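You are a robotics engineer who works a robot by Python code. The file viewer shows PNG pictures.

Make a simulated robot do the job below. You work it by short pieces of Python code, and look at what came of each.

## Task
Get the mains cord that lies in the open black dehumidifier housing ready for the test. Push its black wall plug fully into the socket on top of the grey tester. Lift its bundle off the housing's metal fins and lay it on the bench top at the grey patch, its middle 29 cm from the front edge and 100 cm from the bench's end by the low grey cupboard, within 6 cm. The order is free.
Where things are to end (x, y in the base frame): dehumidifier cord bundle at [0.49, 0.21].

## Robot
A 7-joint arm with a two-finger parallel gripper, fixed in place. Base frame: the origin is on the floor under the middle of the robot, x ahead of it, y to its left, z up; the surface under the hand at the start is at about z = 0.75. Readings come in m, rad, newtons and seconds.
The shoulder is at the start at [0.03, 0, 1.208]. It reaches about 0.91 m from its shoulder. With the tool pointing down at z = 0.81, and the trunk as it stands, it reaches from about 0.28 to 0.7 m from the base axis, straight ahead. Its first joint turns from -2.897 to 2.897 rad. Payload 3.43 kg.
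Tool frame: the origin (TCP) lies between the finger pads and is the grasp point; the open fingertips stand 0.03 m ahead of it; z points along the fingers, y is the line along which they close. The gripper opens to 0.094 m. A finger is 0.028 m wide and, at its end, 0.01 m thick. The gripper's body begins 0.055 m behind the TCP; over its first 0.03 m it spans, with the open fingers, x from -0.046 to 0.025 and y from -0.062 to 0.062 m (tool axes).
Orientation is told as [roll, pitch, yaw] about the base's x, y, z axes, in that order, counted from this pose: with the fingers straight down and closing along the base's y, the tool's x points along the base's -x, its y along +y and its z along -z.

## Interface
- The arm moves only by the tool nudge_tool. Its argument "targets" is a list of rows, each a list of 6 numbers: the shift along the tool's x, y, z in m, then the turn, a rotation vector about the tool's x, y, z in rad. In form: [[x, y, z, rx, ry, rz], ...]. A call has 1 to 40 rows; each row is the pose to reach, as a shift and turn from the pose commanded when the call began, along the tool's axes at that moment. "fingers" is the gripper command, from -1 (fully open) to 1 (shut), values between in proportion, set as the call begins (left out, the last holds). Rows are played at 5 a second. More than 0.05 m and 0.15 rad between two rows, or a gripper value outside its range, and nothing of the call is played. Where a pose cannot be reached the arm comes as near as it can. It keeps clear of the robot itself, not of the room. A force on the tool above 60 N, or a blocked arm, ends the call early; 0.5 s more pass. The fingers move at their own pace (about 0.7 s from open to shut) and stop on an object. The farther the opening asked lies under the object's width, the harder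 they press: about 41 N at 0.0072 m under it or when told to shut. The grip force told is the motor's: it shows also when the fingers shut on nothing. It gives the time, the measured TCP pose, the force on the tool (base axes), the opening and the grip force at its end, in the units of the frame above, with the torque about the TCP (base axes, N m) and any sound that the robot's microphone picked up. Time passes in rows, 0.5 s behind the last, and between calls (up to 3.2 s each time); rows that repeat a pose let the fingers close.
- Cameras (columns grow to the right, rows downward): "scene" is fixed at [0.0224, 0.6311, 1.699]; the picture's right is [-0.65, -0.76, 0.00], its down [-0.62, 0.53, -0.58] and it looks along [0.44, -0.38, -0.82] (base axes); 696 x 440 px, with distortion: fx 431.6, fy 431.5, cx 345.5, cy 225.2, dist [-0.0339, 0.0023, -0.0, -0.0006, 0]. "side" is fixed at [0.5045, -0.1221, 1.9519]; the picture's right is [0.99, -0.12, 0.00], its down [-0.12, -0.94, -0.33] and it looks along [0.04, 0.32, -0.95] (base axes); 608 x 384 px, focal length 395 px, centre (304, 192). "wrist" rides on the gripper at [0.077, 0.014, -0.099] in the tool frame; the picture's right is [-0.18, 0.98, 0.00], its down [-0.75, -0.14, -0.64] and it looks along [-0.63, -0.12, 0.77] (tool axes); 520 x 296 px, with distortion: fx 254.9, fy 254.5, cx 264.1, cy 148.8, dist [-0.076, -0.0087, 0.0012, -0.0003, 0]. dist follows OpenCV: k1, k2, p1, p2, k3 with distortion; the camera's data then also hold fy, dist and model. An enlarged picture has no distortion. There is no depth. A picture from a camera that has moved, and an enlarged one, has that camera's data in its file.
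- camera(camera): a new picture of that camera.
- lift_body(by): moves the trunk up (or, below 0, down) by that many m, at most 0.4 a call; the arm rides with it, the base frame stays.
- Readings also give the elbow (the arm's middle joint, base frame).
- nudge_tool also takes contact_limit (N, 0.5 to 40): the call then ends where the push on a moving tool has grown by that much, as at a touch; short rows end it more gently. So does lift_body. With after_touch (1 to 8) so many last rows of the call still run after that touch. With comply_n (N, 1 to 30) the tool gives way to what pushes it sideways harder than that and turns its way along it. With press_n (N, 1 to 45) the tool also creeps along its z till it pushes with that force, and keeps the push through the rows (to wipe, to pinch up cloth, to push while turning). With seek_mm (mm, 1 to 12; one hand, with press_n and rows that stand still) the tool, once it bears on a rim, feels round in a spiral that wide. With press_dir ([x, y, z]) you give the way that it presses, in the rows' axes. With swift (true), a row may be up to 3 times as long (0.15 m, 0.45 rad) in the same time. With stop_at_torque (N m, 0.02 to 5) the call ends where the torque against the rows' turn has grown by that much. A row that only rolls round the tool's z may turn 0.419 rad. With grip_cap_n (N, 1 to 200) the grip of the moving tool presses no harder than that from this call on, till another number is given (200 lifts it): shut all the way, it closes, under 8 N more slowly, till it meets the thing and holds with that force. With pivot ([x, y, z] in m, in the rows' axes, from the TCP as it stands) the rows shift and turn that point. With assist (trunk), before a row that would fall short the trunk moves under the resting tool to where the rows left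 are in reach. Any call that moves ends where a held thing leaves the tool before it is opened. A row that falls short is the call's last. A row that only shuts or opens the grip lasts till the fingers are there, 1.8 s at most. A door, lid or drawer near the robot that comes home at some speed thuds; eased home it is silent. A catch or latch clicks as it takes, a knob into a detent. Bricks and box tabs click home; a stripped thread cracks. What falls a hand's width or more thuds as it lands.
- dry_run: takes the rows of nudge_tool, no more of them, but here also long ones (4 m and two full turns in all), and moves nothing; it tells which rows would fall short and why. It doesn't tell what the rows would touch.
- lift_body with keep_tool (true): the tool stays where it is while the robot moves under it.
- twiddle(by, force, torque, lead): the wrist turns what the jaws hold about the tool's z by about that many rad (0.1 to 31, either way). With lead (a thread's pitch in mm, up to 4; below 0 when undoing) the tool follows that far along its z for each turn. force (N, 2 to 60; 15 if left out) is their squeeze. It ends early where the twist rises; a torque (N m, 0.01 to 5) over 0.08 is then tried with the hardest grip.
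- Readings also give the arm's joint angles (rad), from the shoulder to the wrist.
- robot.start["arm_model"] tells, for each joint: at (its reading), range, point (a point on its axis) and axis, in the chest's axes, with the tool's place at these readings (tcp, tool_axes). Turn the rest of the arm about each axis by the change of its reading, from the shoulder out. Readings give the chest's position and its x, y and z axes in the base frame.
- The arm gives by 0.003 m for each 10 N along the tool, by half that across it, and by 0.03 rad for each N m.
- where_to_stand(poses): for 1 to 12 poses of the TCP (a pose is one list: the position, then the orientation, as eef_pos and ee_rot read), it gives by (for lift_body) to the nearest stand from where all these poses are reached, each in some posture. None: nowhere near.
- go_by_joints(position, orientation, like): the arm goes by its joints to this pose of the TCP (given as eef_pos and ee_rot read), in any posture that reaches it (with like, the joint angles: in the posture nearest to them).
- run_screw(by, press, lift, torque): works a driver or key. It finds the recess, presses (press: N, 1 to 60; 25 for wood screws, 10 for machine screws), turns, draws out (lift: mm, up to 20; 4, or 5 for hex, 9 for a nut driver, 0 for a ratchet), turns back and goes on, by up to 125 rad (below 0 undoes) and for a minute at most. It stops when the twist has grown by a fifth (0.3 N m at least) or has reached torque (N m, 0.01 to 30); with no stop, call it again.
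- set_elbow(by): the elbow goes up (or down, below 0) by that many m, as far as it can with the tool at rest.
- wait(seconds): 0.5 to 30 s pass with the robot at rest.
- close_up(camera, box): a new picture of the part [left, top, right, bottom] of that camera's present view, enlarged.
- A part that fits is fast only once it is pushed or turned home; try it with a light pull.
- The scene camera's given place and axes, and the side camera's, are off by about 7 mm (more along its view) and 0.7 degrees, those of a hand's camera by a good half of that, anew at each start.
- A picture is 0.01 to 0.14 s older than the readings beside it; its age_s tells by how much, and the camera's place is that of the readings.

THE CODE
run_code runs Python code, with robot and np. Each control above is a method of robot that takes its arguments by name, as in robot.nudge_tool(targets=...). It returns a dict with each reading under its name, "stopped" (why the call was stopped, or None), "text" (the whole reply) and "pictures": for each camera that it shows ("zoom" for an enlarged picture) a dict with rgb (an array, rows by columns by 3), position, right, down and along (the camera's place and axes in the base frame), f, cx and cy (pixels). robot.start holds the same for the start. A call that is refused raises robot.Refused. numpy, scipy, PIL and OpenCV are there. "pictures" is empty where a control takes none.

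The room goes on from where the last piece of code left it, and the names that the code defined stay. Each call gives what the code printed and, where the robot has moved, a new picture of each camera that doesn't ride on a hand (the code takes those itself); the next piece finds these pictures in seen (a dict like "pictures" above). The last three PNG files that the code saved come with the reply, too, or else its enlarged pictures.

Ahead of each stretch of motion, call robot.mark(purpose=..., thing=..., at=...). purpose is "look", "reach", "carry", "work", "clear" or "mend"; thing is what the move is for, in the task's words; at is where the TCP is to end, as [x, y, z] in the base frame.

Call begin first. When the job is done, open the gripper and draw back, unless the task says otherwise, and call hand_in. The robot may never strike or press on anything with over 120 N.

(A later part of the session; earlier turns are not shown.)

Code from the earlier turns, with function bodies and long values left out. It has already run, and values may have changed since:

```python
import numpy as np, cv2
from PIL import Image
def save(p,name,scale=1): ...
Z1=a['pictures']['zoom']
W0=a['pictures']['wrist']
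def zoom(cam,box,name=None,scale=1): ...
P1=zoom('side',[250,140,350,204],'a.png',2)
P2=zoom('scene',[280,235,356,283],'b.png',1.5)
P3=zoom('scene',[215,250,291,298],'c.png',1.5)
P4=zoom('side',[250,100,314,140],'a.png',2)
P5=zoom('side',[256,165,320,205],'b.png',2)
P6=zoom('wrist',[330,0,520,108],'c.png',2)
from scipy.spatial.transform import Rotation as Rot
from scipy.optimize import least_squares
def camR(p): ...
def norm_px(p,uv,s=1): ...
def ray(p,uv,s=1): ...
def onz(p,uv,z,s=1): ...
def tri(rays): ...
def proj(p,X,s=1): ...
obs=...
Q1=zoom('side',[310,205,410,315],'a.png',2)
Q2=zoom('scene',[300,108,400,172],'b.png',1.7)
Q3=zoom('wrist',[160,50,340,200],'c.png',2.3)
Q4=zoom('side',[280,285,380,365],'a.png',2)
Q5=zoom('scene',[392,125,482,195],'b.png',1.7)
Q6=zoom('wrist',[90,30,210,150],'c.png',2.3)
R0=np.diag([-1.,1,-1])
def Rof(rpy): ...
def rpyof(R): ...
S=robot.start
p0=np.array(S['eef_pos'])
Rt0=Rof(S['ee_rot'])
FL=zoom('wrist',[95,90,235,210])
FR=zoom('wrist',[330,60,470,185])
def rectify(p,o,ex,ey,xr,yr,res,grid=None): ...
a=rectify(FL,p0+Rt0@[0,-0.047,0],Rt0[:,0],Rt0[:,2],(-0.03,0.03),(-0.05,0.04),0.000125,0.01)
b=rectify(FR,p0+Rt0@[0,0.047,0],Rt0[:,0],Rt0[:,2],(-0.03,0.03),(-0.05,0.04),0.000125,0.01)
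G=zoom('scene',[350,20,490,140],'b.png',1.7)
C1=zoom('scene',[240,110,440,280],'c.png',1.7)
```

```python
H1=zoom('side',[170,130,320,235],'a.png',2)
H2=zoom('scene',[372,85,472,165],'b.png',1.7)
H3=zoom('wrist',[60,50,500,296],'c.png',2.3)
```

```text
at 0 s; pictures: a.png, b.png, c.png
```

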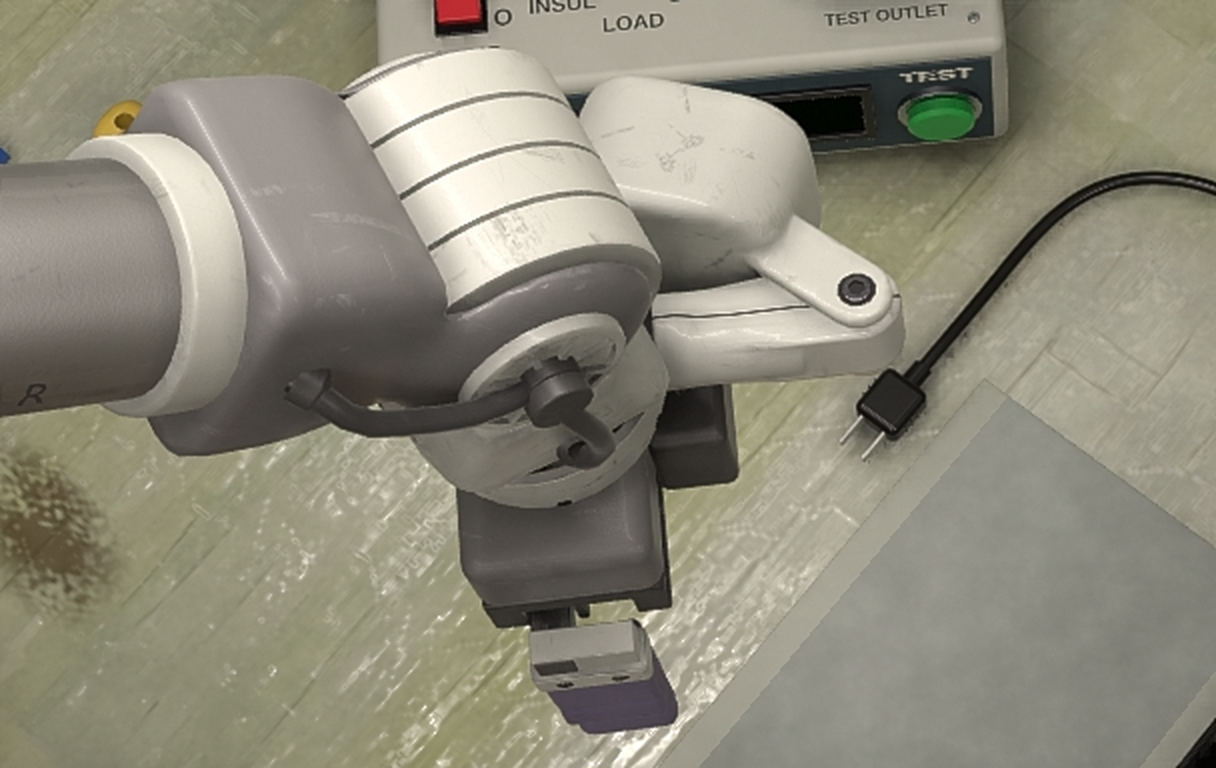

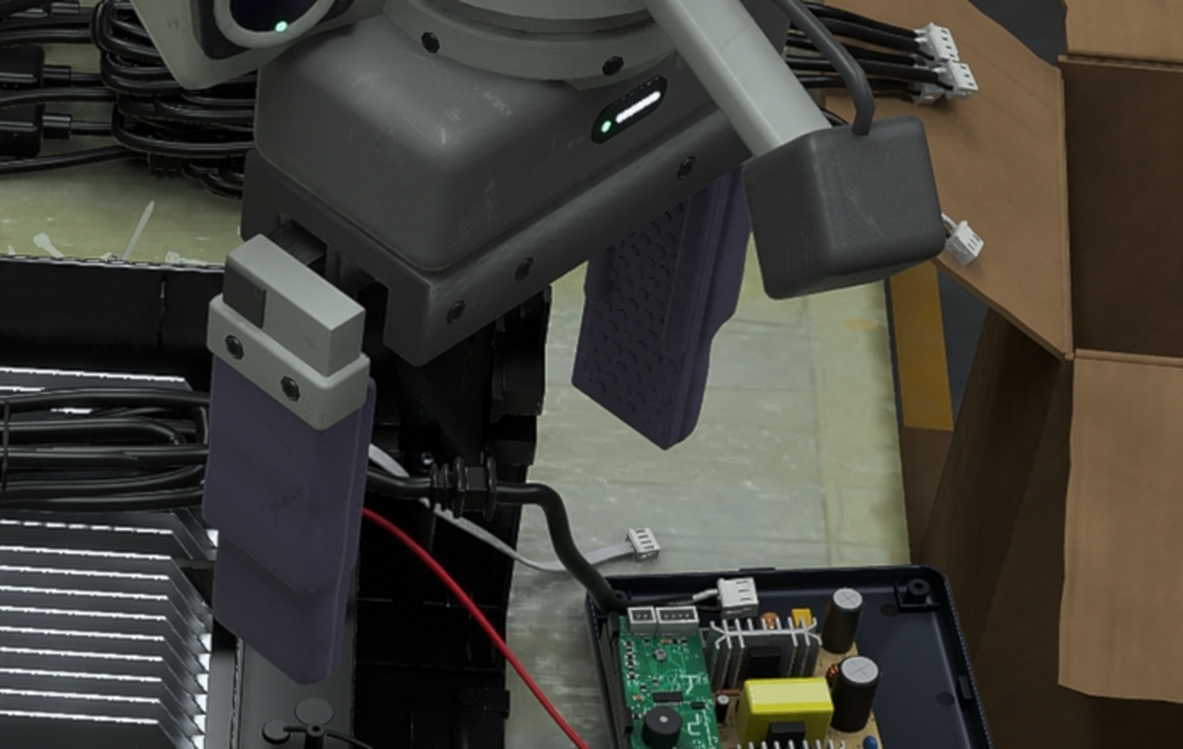

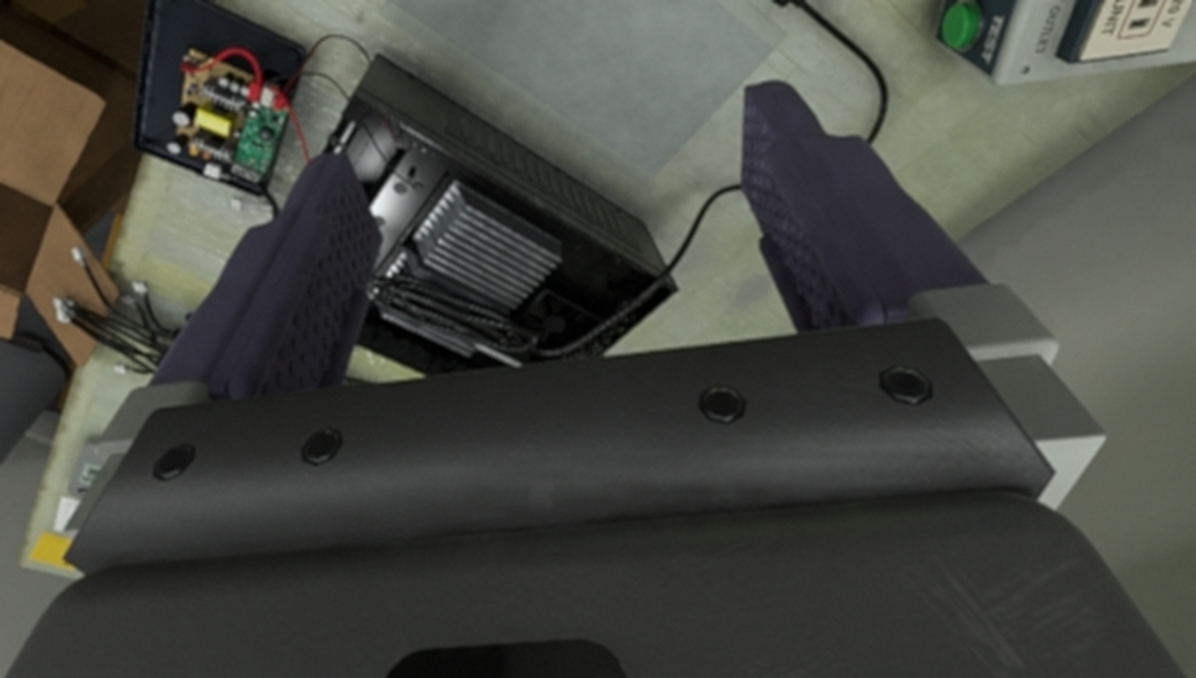

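```python
for p in (P6,Q3,Q6,H3,FL,FR,W0): p['tool']=(p0,Rt0)
obs.update({
'buzz':[('side',Q4,(447,377),2),('scene',Q5,(516,397),1.7),('wrist',Q6,(620,378),2.3)],
'cap1':[('side',Q4,(379,606),2),('scene',Q5,(740,338),1.7),('wrist',Q6,(436,341),2.3)],
'cap2':[('side',Q4,(476,679),2),('scene',Q5,(727,258),1.7),('wrist',Q6,(419,405),2.3)],
'boss1':[('side',Q4,(70,552),2),('scene',Q5,(910,630),1.7),('wrist',Q6,(393,64),2.3)],
'boss2':[('side',Q4,(246,251),2),('scene',Q5,(541,644),1.7),('wrist',Q6,(681,199),2.3)],
'fan':[('side',Q1,(704,211),2),('scene',Q2,(324,410),1.7),('wrist',Q3,(690,553),2.3)],
'fin':[('side',Q1,(496,186),2),('scene',Q2,(489,607),1.7),('wrist',Q3,(703,405),2.3)],
'boss3':[('side',Q1,(306,473),2),('scene',Q2,(1087,643),1.7),('wrist',Q3,(424,283),2.3)],
'wscrew':[('side',H1,(856,288),2),('scene',G,(352,123),1.7)],
})
# hand features: (cam,pic,uv,scale,(kind,sx,sy),toolpose,halfwidth)
T0=(p0,Rt0)
hobs=[('scene',H2,(573,385),1.7,('tip',-1,-1),T0,.047),('scene',H2,(665,449),1.7,('tip',1,-1),T0,.047),
('wrist',Q3,(371,397),2.3,('tip',-1,-1),T0,.047),('wrist',Q3,(305,234),2.3,('tip',1,-1),T0,.047),
('wrist',Q3,(1044,112),2.3,('tip',1,1),T0,.047),('wrist',Q3,(1036,298),2.3,('tip',-1,1),T0,.047),
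('wrist',H3,(173,462),2.3,('b',0,-1),T0,0),('wrist',H3,(321,446),2.3,('a',0,-1),T0,0),('wrist',H3,(722,404),2.3,('a',0,1),T0,0),('wrist',H3,(906,384),2.3,('b',0,1),T0,0),
('scene',H2,(456,311),1.7,('b',0,1),T0,0),('scene',H2,(524,268),1.7,('a',0,1),T0,0),('scene',H2,(686,167),1.7,('a',0,-1),T0,0)]
CAL={'side':np.zeros(6),'scene':np.zeros(6),'wrist':np.zeros(6)}
def campose(c,p,cal=None):
    d=(cal or CAL)[c]; R=camR(p); return np.array(p['position'])+R@d[:3], R@Rot.from_rotvec(d[3:]).as_matrix()
def fix(c,p):
    o,R=campose(c,p); q=dict(p); q['position']=o;q['right'],q['down'],q['along']=R.T; return q
def BA(verbose=True,zpri={'patch':(0.7505,0.004)}):
    global CAL,PT,HP
    keys=list(obs); X0=[tri([ray(p,uv,s) for _,p,uv,s in obs[k]])[0] for k in keys]
    h0=np.array([0.013,0,0.03,0.02,0.025,0.045,-0.06])
    N={k:[norm_px(p,uv,s) for _,p,uv,s in obs[k]] for k in keys}
    def res(x):
        cal={'side':x[:6],'scene':x[6:12],'wrist':x[12:18]}; h=x[18:25]; X=x[25:].reshape(-1,3); r=[]
        for c,sp,sr in (('side',.005,.008),('scene',.005,.008),('wrist',.003,.005)):
            r+=list(cal[c][:3]/np.array([sp,sp,sp*1.5]))+list(cal[c][3:]/sr)
        r+=[h[1]/0.0005,(h[2]-0.03)/0.0006]
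        for k,Xk in zip(keys,X):
            for (c,p,uv,s),n in zip(obs[k],N[k]):
                o,R=campose(c,p,cal); q=R.T@(Xk-o); r+=list((q[:2]/q[2]-n)/np.hypot(1.3/(p['f']*s),0.0002 if c!='wrist' else 0.0008))
            if k in zpri: r.append((Xk[2]-zpri[k][0])/zpri[k][1])
        for c,p,uv,s,(kind,sx,sy),(tp,tR),hw in hobs:
            l=[sx*h[0],sy*(hw+h[1]),h[2]] if kind=='tip' else [h[3],sy*(h[4] if kind=='a' else h[5]),h[6]]
            o,R=campose(c,p,cal); q=R.T@(tp+tR@l-o); r+=list((q[:2]/q[2]-norm_px(p,uv,s))*p['f']*s/(3 if kind=='tip' else 2))
        return np.array(r)
    sol=least_squares(res,np.concatenate([np.zeros(18),h0,np.ravel(X0)]),x_scale=0.001)
    x=sol.x; CAL={'side':x[:6],'scene':x[6:12],'wrist':x[12:18]}; HP=x[18:25]; PT=dict(zip(keys,x[25:].reshape(-1,3)))
    sd=np.sqrt(np.diag(np.linalg.inv(sol.jac.T@sol.jac)))
    if verbose:
        print('rms',np.sqrt(np.mean(sol.fun**2)),'max',np.abs(sol.fun).max(),np.abs(sol.fun).argmax(),len(sol.fun)); print(CAL,HP)
        for k,s in zip(keys,sd[25:].reshape(-1,3)): print(k,PT[k],s)
BA()
```

```text
rms 1.3964513037313713 max 14.422548281096482 122 159
{'side': array([-0.0007, -0.0012, -0.0008,  0.0007, -0.0038,  0.0047]), 'scene': array([ 0.0011,  0.0004, -0.0008, -0.0012, -0.0082,  0.0052]), 'wrist': array([-0.0007,  0.0027,  0.    ,  0.    , -0.0022, -0.0076])} [ 0.0133  0.0002  0.0301  0.0238  0.0216  0.0394 -0.0622]
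sTL [0.4819 0.5286 0.8702] [0.0015 0.002  0.0022]
sTR [0.5334 0.5275 0.8696] [0.0017 0.002  0.0022]
sBR [0.5321 0.4759 0.87  ] [0.0016 0.0018 0.0021]
sBL [0.4808 0.4772 0.8697] [0.0015 0.0017 0.0021]
slotL [0.5008 0.5026 0.8704] [0.0015 0.0019 0.0021]
slotR [0.5135 0.5022 0.8705] [0.0016 0.0019 0.0021]
screw [0.5424 0.4568 0.8523] [0.0016 0.0017 0.0022]
patch [0.5296 0.33   0.7533] [0.0016 0.0013 0.0025]
tipA [0.4638 0.3056 0.7619] [0.0015 0.0011 0.0025]
tipB [0.4725 0.2967 0.7623] [0.0015 0.0011 0.0025]
buzz [ 0.5249 -0.1119  0.7852] [0.0016 0.0017 0.0025]
cap1 [ 0.4974 -0.1709  0.7889] [0.0016 0.002  0.0025]
cap2 [ 0.522  -0.1939  0.7861] [0.0017 0.0021 0.0026]
boss1 [ 0.4093 -0.1462  0.7636] [0.0015 0.0019 0.0026]
boss2 [ 0.4705 -0.0685  0.7637] [0.0015 0.0015 0.0026]
fan [0.726  0.1042 0.851 ] [0.0022 0.0012 0.0023]
fin [0.6416 0.123  0.8593] [0.0018 0.0011 0.0022]
boss3 [0.5514 0.0204 0.8513] [0.0015 0.0012 0.0022]
wscrew [0.4894 0.1547 1.2934] [0.0012 0.0011 0.0015]
at 0 s; pictures: none, as the robot has not moved
```

```python
obs['fin'][2]=('wrist',Q3,(703,433),2.3)
BA()
ex,ey=np.array([1.,0,0]),np.array([0,-1.,0])
zt=PT['patch'][2]+0.014
a=rectify(fix('side',P5),[0,0,zt],ex,ey,(0.45,0.53),(-0.36,-0.28),0.000133,0.01)
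b=rectify(fix('scene',P2),[0,0,zt],ex,ey,(0.45,0.53),(-0.36,-0.28),0.000133,0.01)
Image.fromarray(np.hstack([a,b])).save('a.png')
B1=zoom('side',[335,228,395,295],'b.png',2)
B2=zoom('scene',[318,118,388,150],'c.png',1.7)
def bright(name,g=0.55):
    im=np.asarray(Image.open(name)).astype(float); Image.fromarray((255*(im/255)**g).astype(np.uint8)).save(name)
bright('b.png');bright('c.png')
```

```text
rms 0.46143914562141164 max 1.4932103551624556 17 159
{'side': array([-0.0017, -0.0028, -0.0002, -0.0002, -0.0031,  0.0051]), 'scene': array([ 0.0013,  0.0017, -0.0024, -0.0002, -0.0087,  0.0049]), 'wrist': array([-0.0007,  0.0029,  0.0005,  0.0019, -0.0016, -0.0075])} [ 0.0133  0.0001  0.0301  0.0237  0.0215  0.0392 -0.0621]
sTL [0.482  0.5293 0.8696] [0.0015 0.002  0.0022]
sTR [0.5336 0.5283 0.869 ] [0.0017 0.002  0.0022]
sBR [0.5322 0.4766 0.8695] [0.0016 0.0018 0.0021]
sBL [0.4809 0.4778 0.8692] [0.0015 0.0017 0.0021]
slotL [0.5009 0.5033 0.8698] [0.0015 0.0019 0.0021]
slotR [0.5136 0.5029 0.8699] [0.0016 0.0019 0.0022]
screw [0.5426 0.4574 0.8519] [0.0016 0.0017 0.0022]
patch [0.5297 0.3305 0.7531] [0.0016 0.0013 0.0025]
tipA [0.4638 0.3061 0.7618] [0.0015 0.0011 0.0025]
tipB [0.4725 0.2972 0.7622] [0.0015 0.0011 0.0025]
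buzz [ 0.5246 -0.1112  0.786 ] [0.0016 0.0017 0.0025]
cap1 [ 0.4971 -0.1702  0.7898] [0.0016 0.002  0.0025]
cap2 [ 0.5217 -0.1931  0.787 ] [0.0017 0.0021 0.0026]
boss1 [ 0.409  -0.1454  0.7646] [0.0015 0.0019 0.0026]
boss2 [ 0.4702 -0.0678  0.7645] [0.0015 0.0015 0.0026]
fan [0.7259 0.1047 0.8514] [0.0022 0.0012 0.0023]
fin [0.6423 0.1236 0.8624] [0.0018 0.001  0.0021]
boss3 [0.5511 0.021  0.852 ] [0.0015 0.0012 0.0022]
wscrew [0.4891 0.1553 1.2941] [0.0012 0.0011 0.0015]
at 0 s; pictures: a.png, b.png, c.png
```

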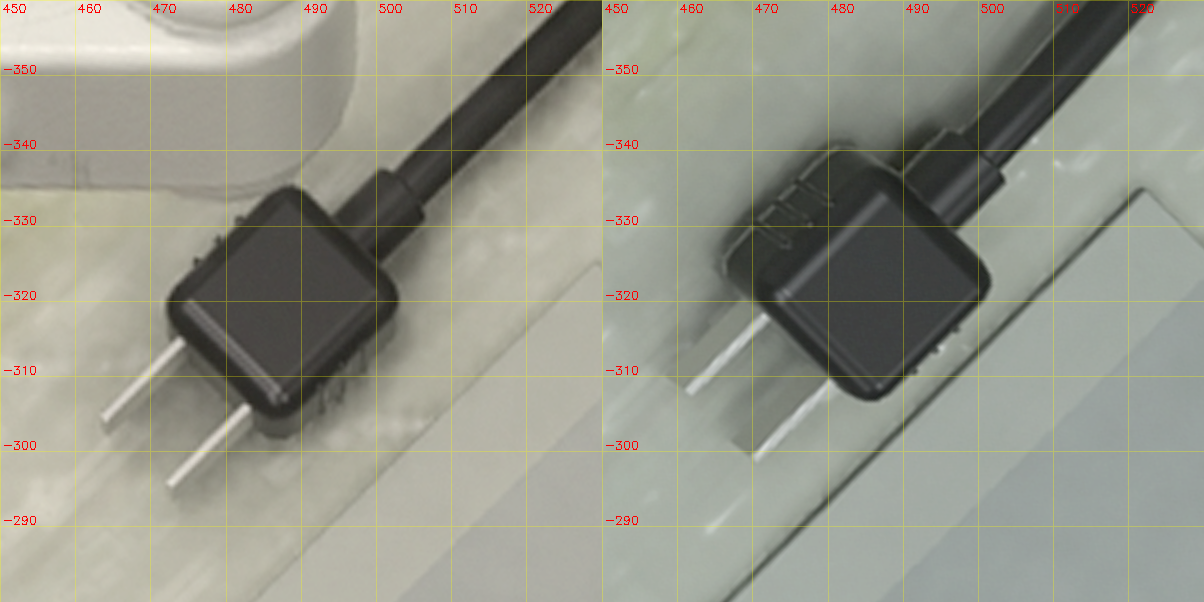

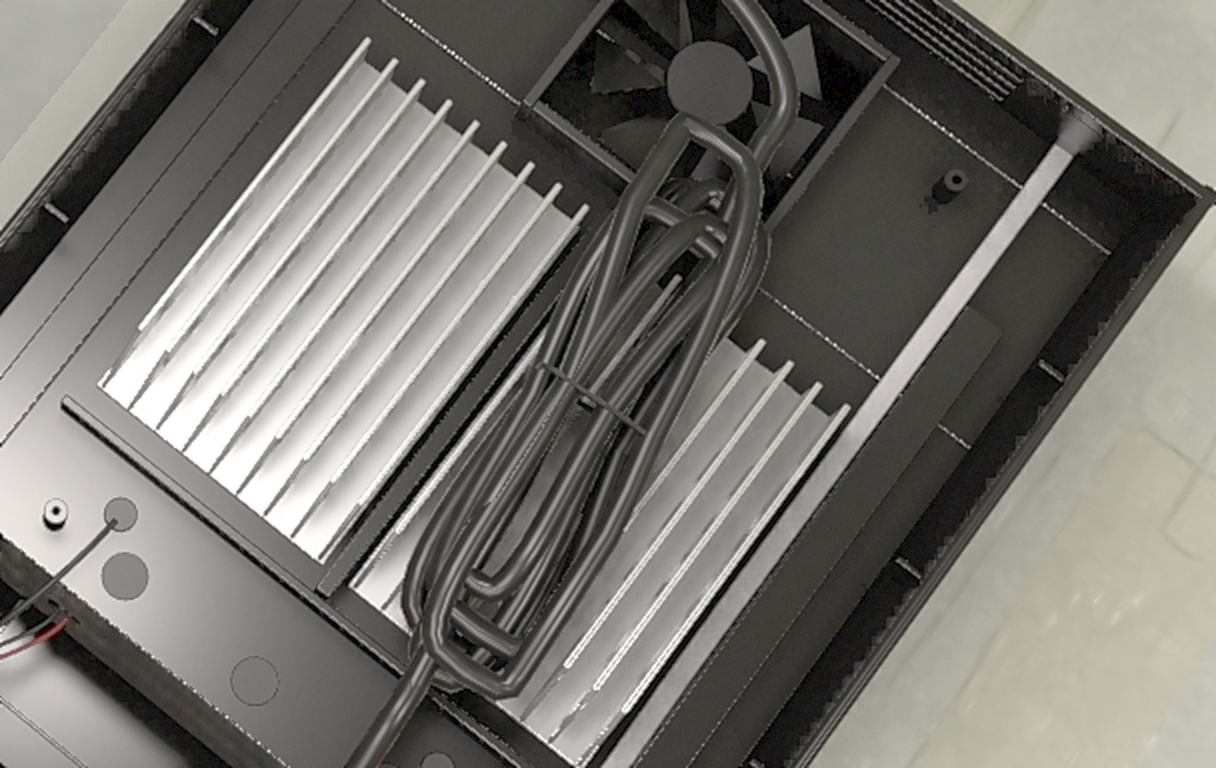

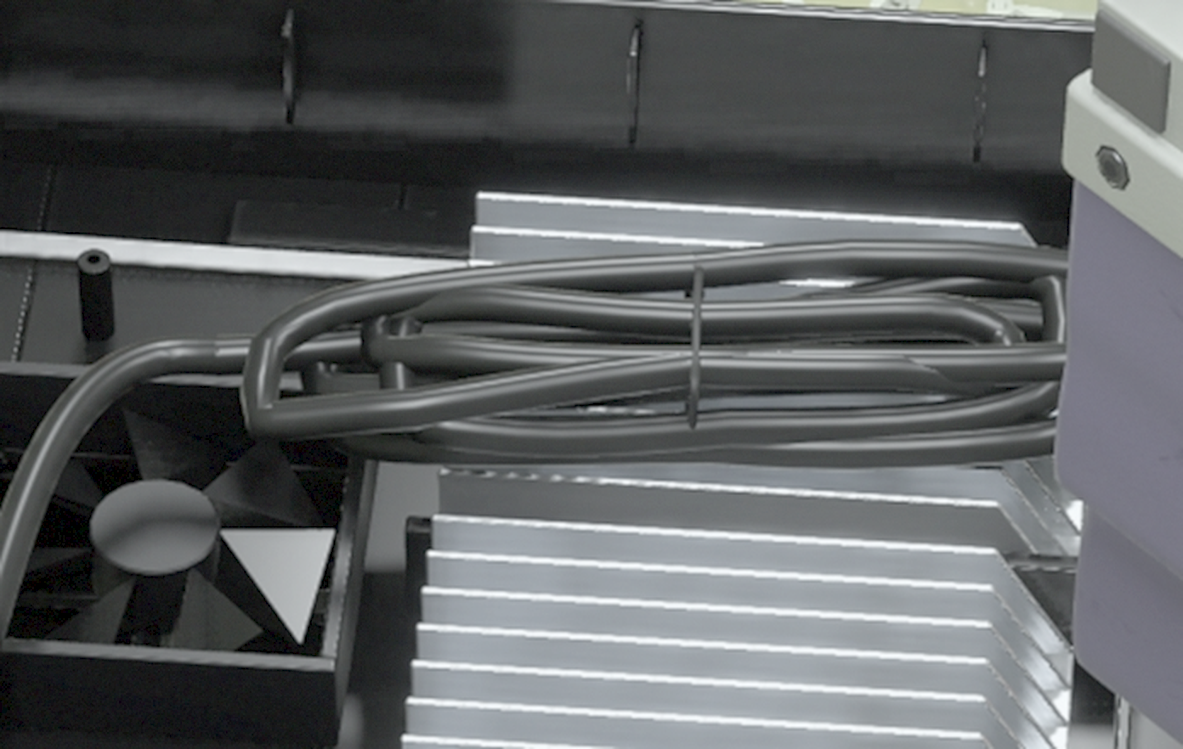

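```python
def T(*a):
    x,e=tri([ray(fix(c,p),uv,s) for c,p,uv,s in a]); return x,np.round(max(e),4)
print('bundle far top corner',T(('side',B1,(683,122),2),('scene',B2,(262,420),1.7)))
print('bundle far top corner2',T(('side',B1,(745,160),2),('scene',B2,(268,340),1.7)))
print('tie L',T(('side',B1,(540,364),2),('scene',B2,(693,415),1.7)))
print('tie R',T(('side',B1,(645,432),2),('scene',B2,(699,275),1.7)))
print('housing far right corner',T(('side',Q1,(1010,279),2),('scene',Q2,(184,24),1.7)))
print('housing far left corner',T(('side',Z1,(311,40),1),('scene',Q2,(50,675),1.7),('wrist',Q3,(919,490),2.3)))
print('housing near left corner',T(('side',Q1,(105,516),2),('scene',Q5,(387,508),1.7)))
print('grommet',T(('side',Q4,(657,217),2),('scene',Q5,(300,125),1.7)))
print('conn',T(('side',Q4,(598,637),2),('scene',Q5,(600,250),1.7)))
sc=fix('scene',C1);zb=0.753
for n,uv in dict(h1=(452,348),h2=(911,380),pa=(457,627),pb=(933,657),pc=(930,435),pd=(488,412)).items(): print(n,onz(sc,uv,zb,1.7))
# cord polyline: match scene samples onto side polyline
sd=[ray(fix('side',P1),uv,2) for uv in [(440,505),(530,405),(620,300),(700,218),(770,180),(850,170),(930,184),(1000,220),(1050,280),(1080,360),(1087,450),(1076,550),(1066,630),(1080,668),(1140,712),(1205,765)]]+[ray(fix('side',Q1),uv,2) for uv in [(545,3),(620,65),(700,135),(735,178),(751,220),(738,255)]]
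def nearest(r):
    best=[]
    for (o,d),(o2,d2) in zip(sd[:-1],sd[1:]):
        for t in np.linspace(0,1,20):
            dd=d*(1-t)+d2*t;dd/=np.linalg.norm(dd);x,e=tri([r,(o,dd)])
            if 0.748<x[2]<0.9: best.append((e[0],tuple(x)))
    return np.array(min(best)[1])
cord=np.array([nearest(ray(sc,uv,1.7)) for uv in [(490,657),(400,655),(320,651),(275,636),(245,605),(236,560),(255,515),(300,482),(350,458),(395,428),(425,385),(445,325),(465,255),(487,185),(505,130),(525,106),(560,102)]])
print(cord,np.linalg.norm(np.diff(cord,axis=0),axis=1).sum())
print('white top far corner',T(('side',H1,(800,130),2),('scene',G,(258,205),1.7)))
print('white top near corner',T(('side',H1,(615,85),2),('scene',G,(335,265),1.7)))
for z in (1.25,1.26,1.27,1.28): print(z,onz(fix('scene',G),(335,462),z,1.7),onz(fix('side',H1),(880,368),z,2))
for n,uv in dict(fr=(935,690),br=(865,0)).items(): print(n,onz(fix('side',P4),uv,0.851,2))
```

```text
bundle far top corner (array([0.7133, 0.091 , 0.8757]), np.float64(0.0001))
bundle far top corner2 (array([0.7259, 0.0795, 0.8773]), np.float64(0.0002))
tie L (array([0.6688, 0.0376, 0.8753]), np.float64(0.0003))
tie R (array([0.6898, 0.0179, 0.8793]), np.float64(0.0006))
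housing far right corner (array([0.8367, 0.0581, 0.8726]), np.float64(0.0))
housing far left corner (array([0.6835, 0.2166, 0.8722]), np.float64(0.0006))
housing near left corner (array([0.4709, 0.0112, 0.8747]), np.float64(0.0001))
grommet (array([ 0.586 , -0.0777,  0.8627]), np.float64(0.0005))
conn (array([ 0.559 , -0.1876,  0.7659]), np.float64(0.0))
h1 [0.6997 0.2014 0.753 ]
h2 [ 0.4849 -0.0043  0.753 ]
pa [0.5292 0.3298 0.753 ]
pb [0.3323 0.1341 0.753 ]
pc [0.446  0.0186 0.753 ]
pd [0.6428 0.2166 0.753 ]
[[0.496  0.3306 0.7615]
 [0.5335 0.3678 0.7573]
 [0.5674 0.4003 0.7544]
 [0.5926 0.4146 0.7554]
 [0.6226 0.4157 0.7547]
 [0.6549 0.4009 0.7513]
 [0.644  0.3856 0.7961]
 [0.6039 0.371  0.8572]
 [0.666  0.3068 0.7601]
 [0.6573 0.2769 0.7736]
 [0.6629 0.2477 0.7867]
 [0.6576 0.231  0.8353]
 [0.6943 0.187  0.8355]
 [0.7035 0.1596 0.8708]
 [0.7093 0.1388 0.899 ]
 [0.7373 0.102  0.8764]
 [0.7309 0.0806 0.8716]] 0.7806261361304893
white top far corner (array([0.4791, 0.1995, 1.2936]), np.float64(0.0007))
white top near corner (array([0.4353, 0.2131, 1.3038]), np.float64(0.0002))
1.25 [0.4276 0.2161 1.25  ] [0.492  0.1506 1.25  ]
1.26 [0.4185 0.2254 1.26  ] [0.4922 0.1468 1.26  ]
1.27 [0.4094 0.2346 1.27  ] [0.4923 0.1429 1.27  ]
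1.28 [0.4003 0.2439 1.28  ] [0.4925 0.1391 1.28  ]
fr [0.554  0.4428 0.851 ]
br [0.5581 0.5731 0.851 ]
at 0 s; pictures: none, as the robot has not moved
```

```python
from scipy.interpolate import PchipInterpolator, CubicSpline
from scipy.spatial.transform import Slerp
Z=np.array([0,0,1.])
def Rtool(a,n,t):
    x=np.cos(t)*a+np.sin(t)*n; z=np.sin(t)*a-np.cos(t)*n
    return np.stack([x,np.cross(z,x),z],1)
CMD=[p0.copy(),Rt0.copy()]
def rows_of(poses,base=None):
    p,R=base or CMD
    return [[float(v) for v in np.r_[R.T@(q-p),Rot.from_matrix(R.T@Q).as_rotvec()]] for q,Q in poses]
def bez(ctrl,s):
    c=np.array(ctrl,float)
    while len(c)>1: c=c[:-1]*(1-s)+c[1:]*s
    return c[0]
def sm(x): x=np.clip(x,0,1); return x*x*(3-2*x)
def path(ctrl,Ra,Rb,n,rspan=(0,1)):
    ss=np.linspace(0,1,400); P=np.array([bez(ctrl,s) for s in ss]); L=np.r_[0,np.cumsum(np.linalg.norm(np.diff(P,axis=0),axis=1))]+ss*1e-9
    sl=Slerp([0,1],Rot.from_matrix([Ra,Rb])); out=[]
    for i in range(1,n+1):
        u=i/n; s=np.interp(sm(u)*L[-1],L,ss)
        out.append((bez(ctrl,s),sl(sm((u-rspan[0])/(rspan[1]-rspan[0]))).as_matrix()))
    return out
def steps(poses,base=None):
    ps=[tuple(base or CMD)]+list(poses)
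    return max(np.linalg.norm(b[0]-a[0]) for a,b in zip(ps,ps[1:])),max(Rot.from_matrix(a[1].T@b[1]).magnitude() for a,b in zip(ps,ps[1:]))
def meas(r): return np.array(r['eef_pos']),Rof(r['ee_rot'])
def go(poses,**kw):
    global LAST
    r=robot.nudge_tool(targets=rows_of(poses),**kw); LAST=r
    if r['stopped']: CMD[0],CMD[1]=meas(r)
    else: CMD[0],CMD[1]=np.array(poses[-1][0]),poses[-1][1]
    m=meas(r); print(r['text']); print('cmd',CMD[0],'err',m[0]-CMD[0],Rot.from_matrix(m[1]@CMD[1].T).as_rotvec())
    return r
tl=np.radians(15); ang=np.radians(44.7); av=-np.array([np.cos(ang),np.sin(ang),0])
Rg=Rtool(av,Z,tl); plugc=np.array([0.4875,0.3203,0.753])
pg=plugc-av*(0.0231-0.012)+Z*(0.0324+0.0012)
pre=pg-Rg[:,2]*0.05
sa=np.radians(-1.3); ns=np.array([np.sin(sa),-np.cos(sa),0]); Ri=Rtool(-Z,ns,tl)
sock=(PT['slotL']+PT['slotR'])/2; pin=sock+Z*0.0231+ns*(0.0336-0.0075)
print(pg,rpyof(Rg),pin,rpyof(Ri))
pa=path([p0,p0*0.3+0.7*(pre-Rg[:,2]*0.2),pre],Rt0,Rg,16,(0,0.85)); print(steps(pa))
pb=path([pg,pg+Z*0.2,pin+Z*0.07+ns*0.05,pin+Z*0.035],Rg,Ri,20,(0.1,0.9))
print(robot.dry_run(targets=rows_of(pa+[(pg,Rg)]))['text'])
print(robot.dry_run(targets=rows_of(pa+[(pg,Rg)]+pb+[(pin,Ri)]))['text'])
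```

```text
[0.4954 0.3281 0.7866] [0.     0.2618 0.7802] [0.5067 0.477  0.893 ] [ 0.     -1.309   1.5481]
(np.float64(0.03722449092897699), 0.09017399197882897)
every row is in reach
every row is in reach
at 0 s; pictures: scene, side
```

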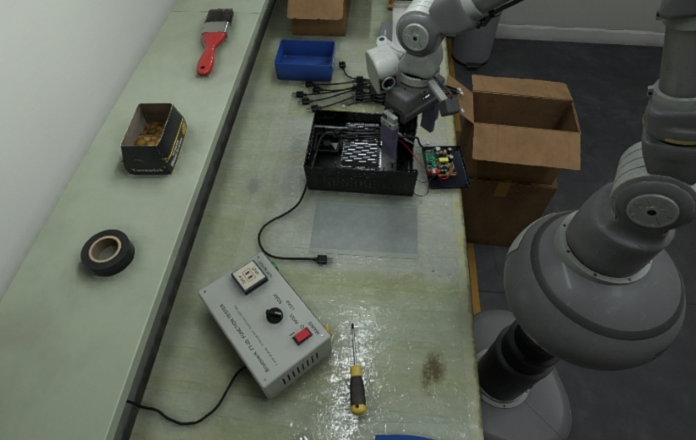

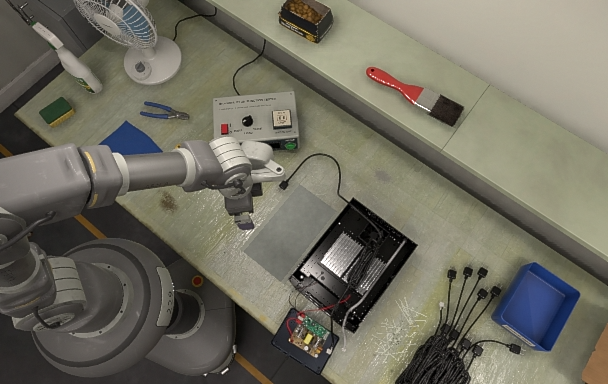

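```python
def fcmd(w): return float(1-2*w/0.094)
def wz(box,name=None,scale=2.3):
    p=zoom('wrist',box,name,scale); return p
robot.mark(purpose='reach',thing='black wall plug',at=[float(v) for v in pg])
r=go(pa,fingers=fcmd(0.05)); T1=meas(r); w1=r['gripper_width']
W1=robot.camera(camera='wrist')['pictures']['wrist']; save(W1,'a.png',2.3)
c=proj(fix('wrist',W1),plugc+Z*0.008); print(c)
W1z=wz([int(c[0]-60),max(0,int(c[1]-40)),int(c[0]+80),max(0,int(c[1]-40))+80],'b.png')
S1=zoom('scene',[230,170,390,290],'c.png',1.7)
```

```text
clock: 3.7
eef_pos: [0.5049, 0.337, 0.8356]
ee_rot: [0.002, 0.259, 0.781]
ft_force: [-0.1, 0.9, -1.1]
wrist_torque: [0.0, -0.01, -0.01]
gripper_width: 0.0496
gripper_force: 0.1
joint angles: [-0.555, 1.389, 0.166, 0.949, -0.234, 1.075, -0.033]
elbow: [0.3391, 0.1979, 1.2357]
joints allow a turn about the tool's z of: [3.491, -3.316]
trunk travel left (down, up): [-0.217, 0.373]
chest position: [0.0012, 0.0017, 1.2079]
chest axes: [[1.0, 0.0, -0.0003], [0.0, 1.0, -0.0002], [0.0003, 0.0002, 1.0]]
cmd [0.5046 0.3372 0.8349] err [ 0.0003 -0.0002  0.0007] [ 0.0033 -0.0006  0.0003]
[265.3243  68.1153]
at 4 s; pictures: scene, side, a.png, b.png, c.png
```

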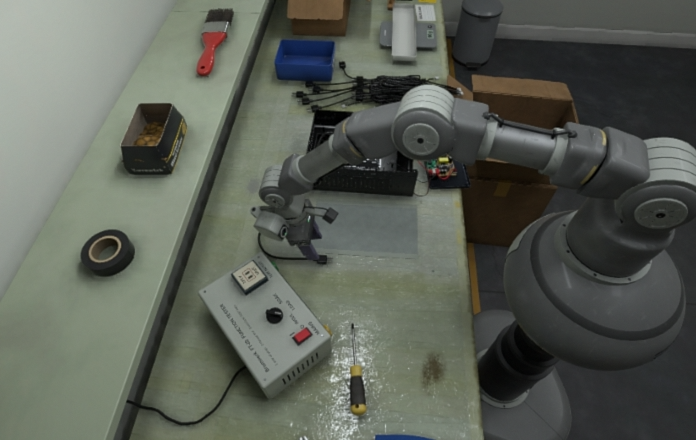

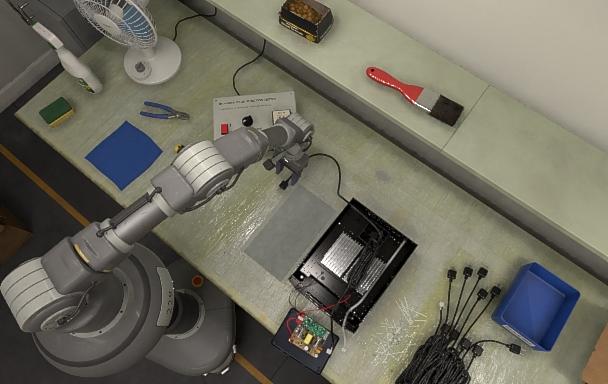

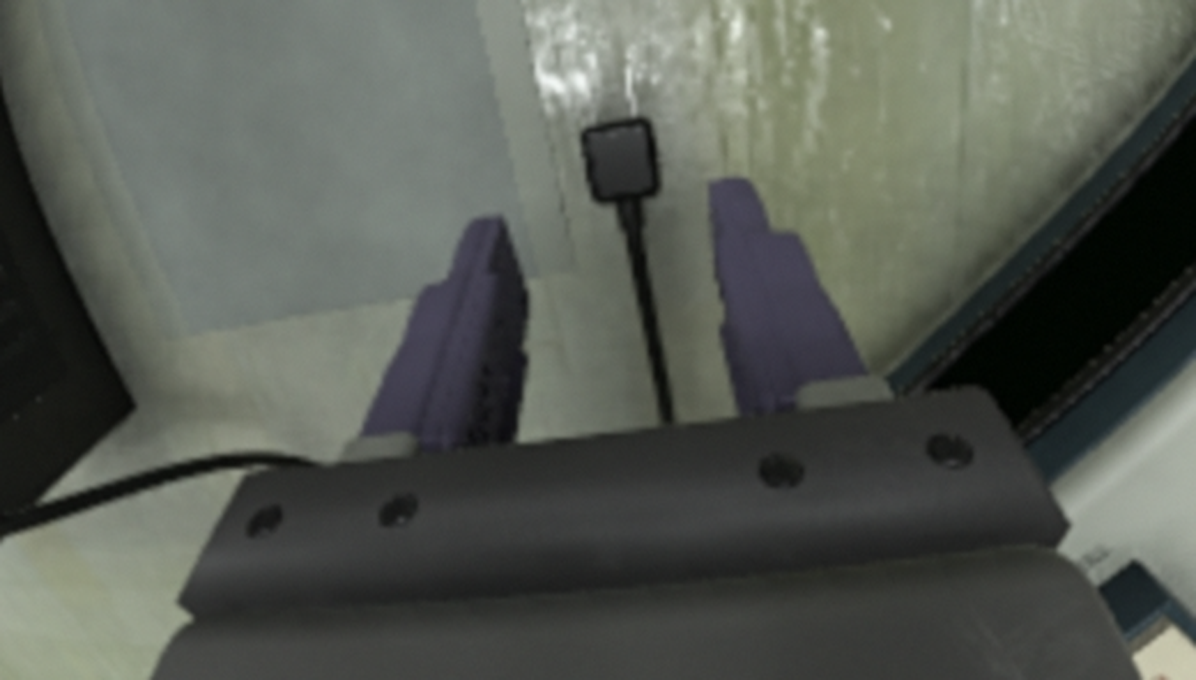

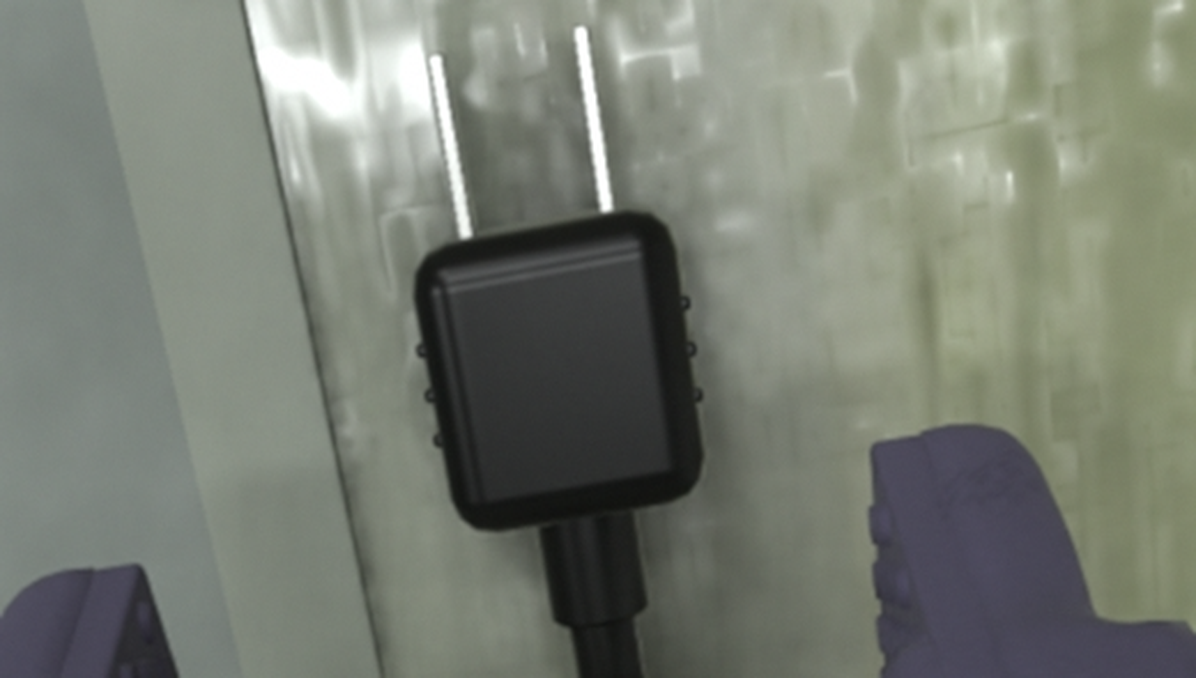

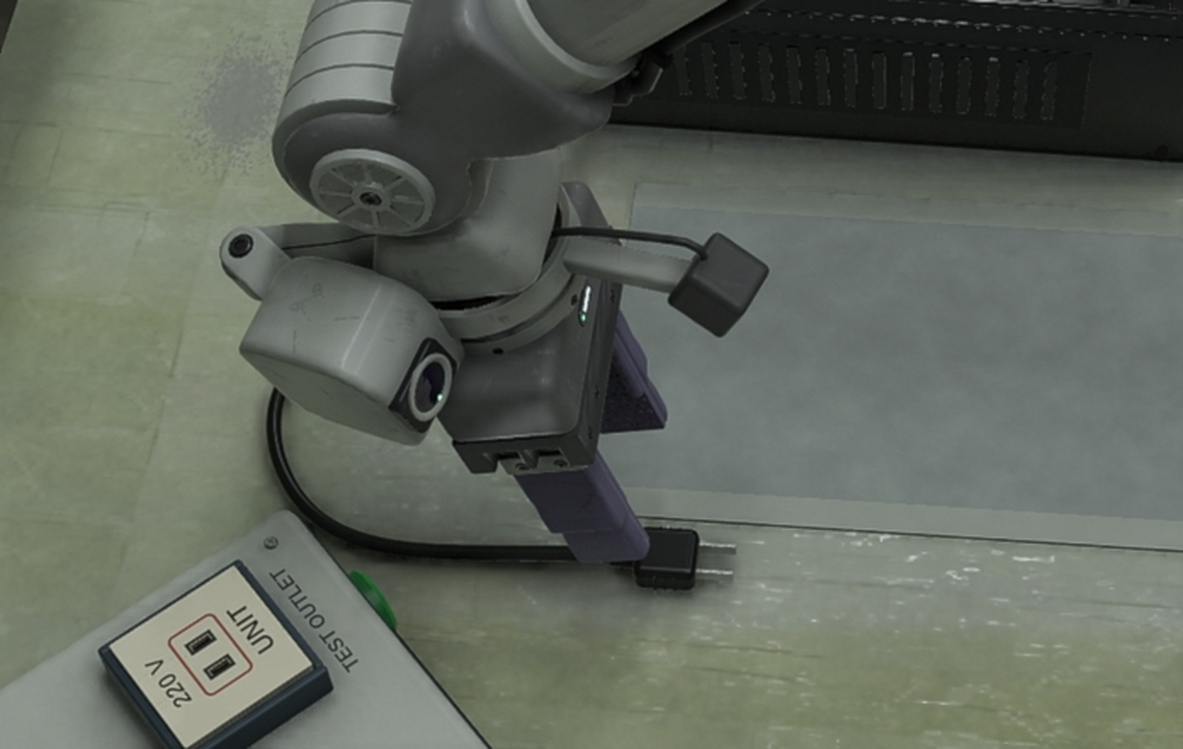

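```python
W1b=wz([190,70,350,161],'a.png')
S1b=zoom('scene',[290,225,350,273],'b.png',1.7)
D1=zoom('side',[250,105,340,195],'c.png',2)
```

```text
at 4 s; pictures: a.png, b.png, c.png
```

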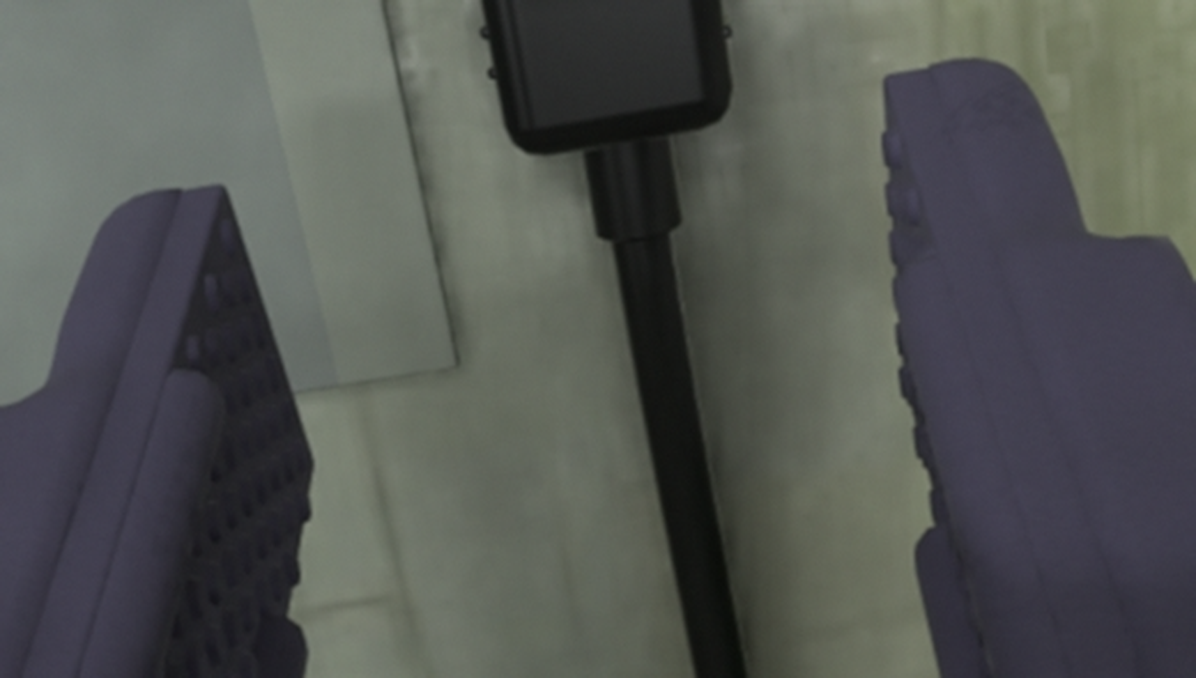

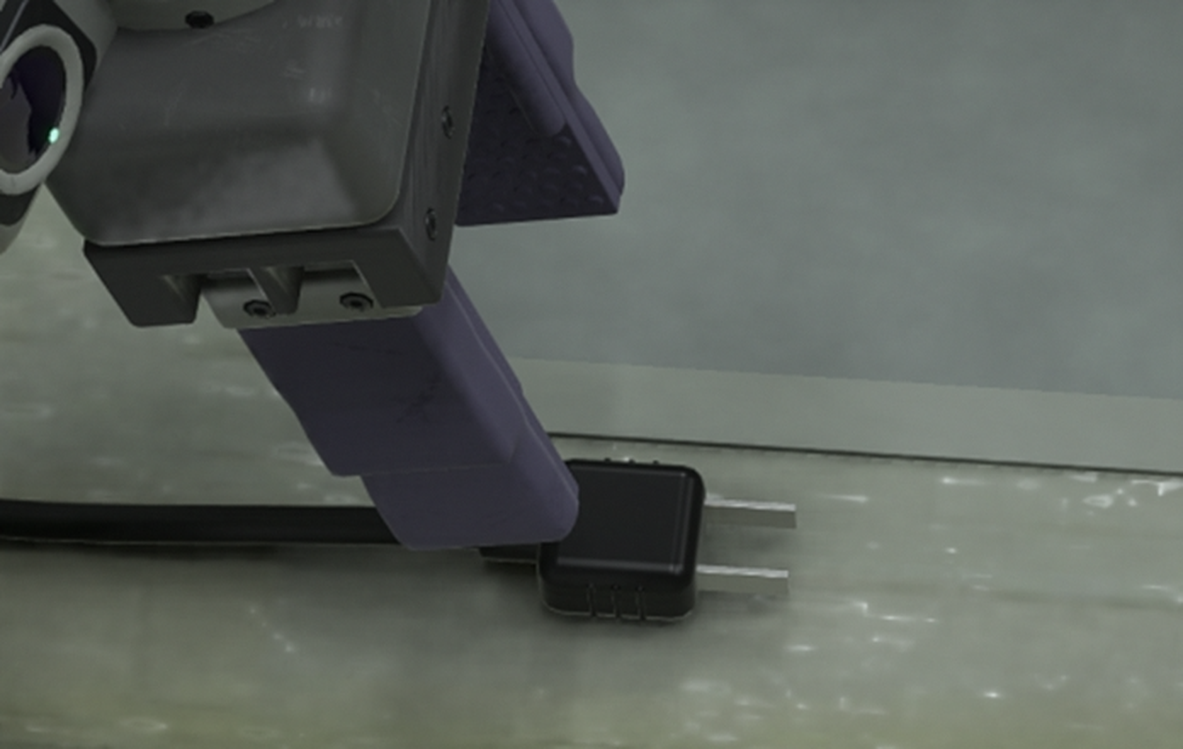

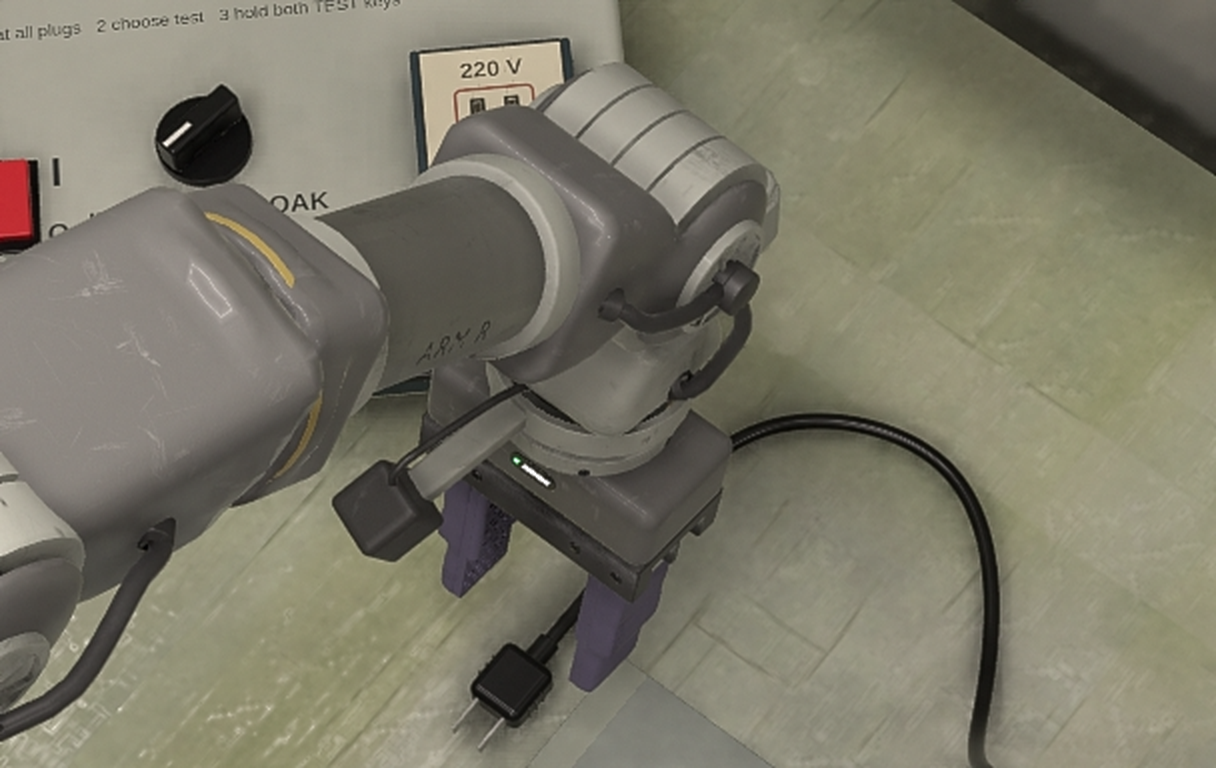

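```python
obs['patch'].append(('wrist',W1b,(457,366),2.3))
obs['tipA'].append(('wrist',W1z,(581,28),2.3)); obs['tipB'].append(('wrist',W1z,(435,56),2.3))
h=w1/2
hobs+=[('wrist',W1b,(224,185),2.3,('tip',1,-1),T1,h),('wrist',W1b,(313,462),2.3,('tip',-1,-1),T1,h),('wrist',W1b,(884,76),2.3,('tip',1,1),T1,h),
('scene',S1b,(618,213),1.7,('tip',1,-1),T1,h),('scene',S1b,(432,224),1.7,('b',0,1),T1,0),('scene',S1b,(448,121),1.7,('a',0,1),T1,0),
('side',D1,(617,577),2,('b',0,-1),T1,0),('side',D1,(576,547),2,('a',0,-1),T1,0),('side',D1,(477,476),2,('a',0,1),T1,0)]
BA()
zb=PT['patch'][2]
a=rectify(fix('wrist',W1z),[0.4875,0.3203,zb+0.0135],Rg[:,1],-av,(-0.025,0.025),(-0.035,0.03),0.0001,0.005)
b=rectify(fix('side',P5),[0.4875,0.3203,zb+0.0135],Rg[:,1],-av,(-0.025,0.025),(-0.035,0.03),0.0001,0.005)
Image.fromarray(np.hstack([a,b])).save('a.png')
# FK for link 6 bulge
AM=S['arm_model']
def FK(q,chest=np.array([0.001,0.0016,1.2079])):
    R=np.eye(3);t=np.zeros(3);out=[]
    for i in range(7):
        ax=np.array(AM['axis'][i]);pt=np.array(AM['point'][i]);Ri_=Rot.from_rotvec(ax/np.linalg.norm(ax)*(q[i]-AM['at'][i])).as_matrix()
        t=t+R@(pt-Ri_@pt);R=R@Ri_;out.append((R.copy(),t+chest))
    return out
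F0=FK(S['joint angles']);F1=FK(LAST['joint angles'])
for L in (5,6):
    print('link',L+1)
    for n,u0,u1 in [('screw',(352,123),(240,245)),('led',(396,425),(441,398)),('low',(333,465),(420,443)),('far',(255,207),(241,348))]:
        rs=[]
        for F,p,u in ((F0,G,u0),(F1,S1,u1)):
            o,d=ray(fix('scene',p),u,1.7);R,t=F[L];rs.append((R.T@(o-t),R.T@d))
        x,e=tri(rs);R,t=F1[L];w=R@x+t;print(n,np.round(e[0],4),w,'tool',T1[1].T@(w-T1[0]),'at grasp',w+pg-pre)
```

```text
rms 0.6205698636956524 max 2.7602938057779505 169 183
{'side': array([ 0.0002, -0.0021, -0.0085,  0.0017, -0.0055,  0.0044]), 'scene': array([ 0.0021,  0.0007, -0.0122, -0.0036, -0.01  ,  0.0036]), 'wrist': array([-0.0014,  0.0035, -0.0024,  0.0049,  0.0013, -0.0076])} [ 0.0136  0.001   0.0305  0.0248  0.0217  0.0395 -0.0642]
sTL [0.4804 0.5339 0.869 ] [0.0006 0.0005 0.0012]
sTR [0.5324 0.5329 0.8683] [0.0006 0.0005 0.0012]
sBR [0.5311 0.4807 0.8687] [0.0005 0.0004 0.0012]
sBL [0.4793 0.4819 0.8685] [0.0005 0.0004 0.0011]
slotL [0.4995 0.5076 0.8692] [0.0005 0.0004 0.0012]
slotR [0.5123 0.5073 0.8692] [0.0005 0.0004 0.0012]
screw [0.5416 0.4615 0.8508] [0.0005 0.0004 0.0012]
patch [0.5286 0.3337 0.7511] [0.0004 0.0003 0.0012]
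tipA [0.4621 0.309  0.7598] [0.0003 0.0002 0.0011]
tipB [0.471 0.3   0.76 ] [0.0003 0.0002 0.0011]
buzz [ 0.5241 -0.1121  0.7834] [0.0009 0.0008 0.0015]
cap1 [ 0.4965 -0.1716  0.7871] [0.001  0.0009 0.0015]
cap2 [ 0.5213 -0.1948  0.7842] [0.0011 0.001  0.0015]
boss1 [ 0.4075 -0.1467  0.762 ] [0.001  0.0009 0.0015]
boss2 [ 0.4691 -0.0684  0.7619] [0.0009 0.0008 0.0014]
fan [0.7271 0.1058 0.8493] [0.0008 0.0007 0.0013]
fin [0.6427 0.1247 0.8606] [0.0007 0.0006 0.0012]
boss3 [0.5508 0.0212 0.8501] [0.0008 0.0006 0.0013]
wscrew [0.4889 0.1556 1.2968] [0.0009 0.0008 0.0011]
link 6
screw 0.0002 [0.5425 0.439  1.0136] tool [-0.0497  0.0464 -0.1972] at grasp [0.5333 0.4299 0.9653]
led 0.0103 [0.5121 0.4044 0.932 ] tool [-0.0261  0.0431 -0.1065] at grasp [0.5029 0.3953 0.8837]
low 0.0118 [0.511  0.4182 0.919 ] tool [-0.0381  0.0536 -0.0962] at grasp [0.5018 0.4091 0.8707]
far 0.0075 [0.5259 0.4613 0.9983] tool [-0.0574  0.0739 -0.1834] at grasp [0.5167 0.4522 0.95  ]
link 7
screw 0.0001 [0.5833 0.4238 0.9594] tool [-0.0812  0.0067 -0.1496] at grasp [0.5741 0.4147 0.9111]
led 0.0 [0.4915 0.4051 0.9486] tool [-0.0082  0.0581 -0.119 ] at grasp [0.4823 0.396  0.9003]
low 0.0009 [0.4924 0.4168 0.9296] tool [-0.0216  0.0657 -0.1029] at grasp [0.4832 0.4077 0.8813]
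far 0.0001 [0.5449 0.4484 0.9611] tool [-0.0712  0.0513 -0.1486] at grasp [0.5357 0.4393 0.9128]
at 4 s; pictures: a.png
```

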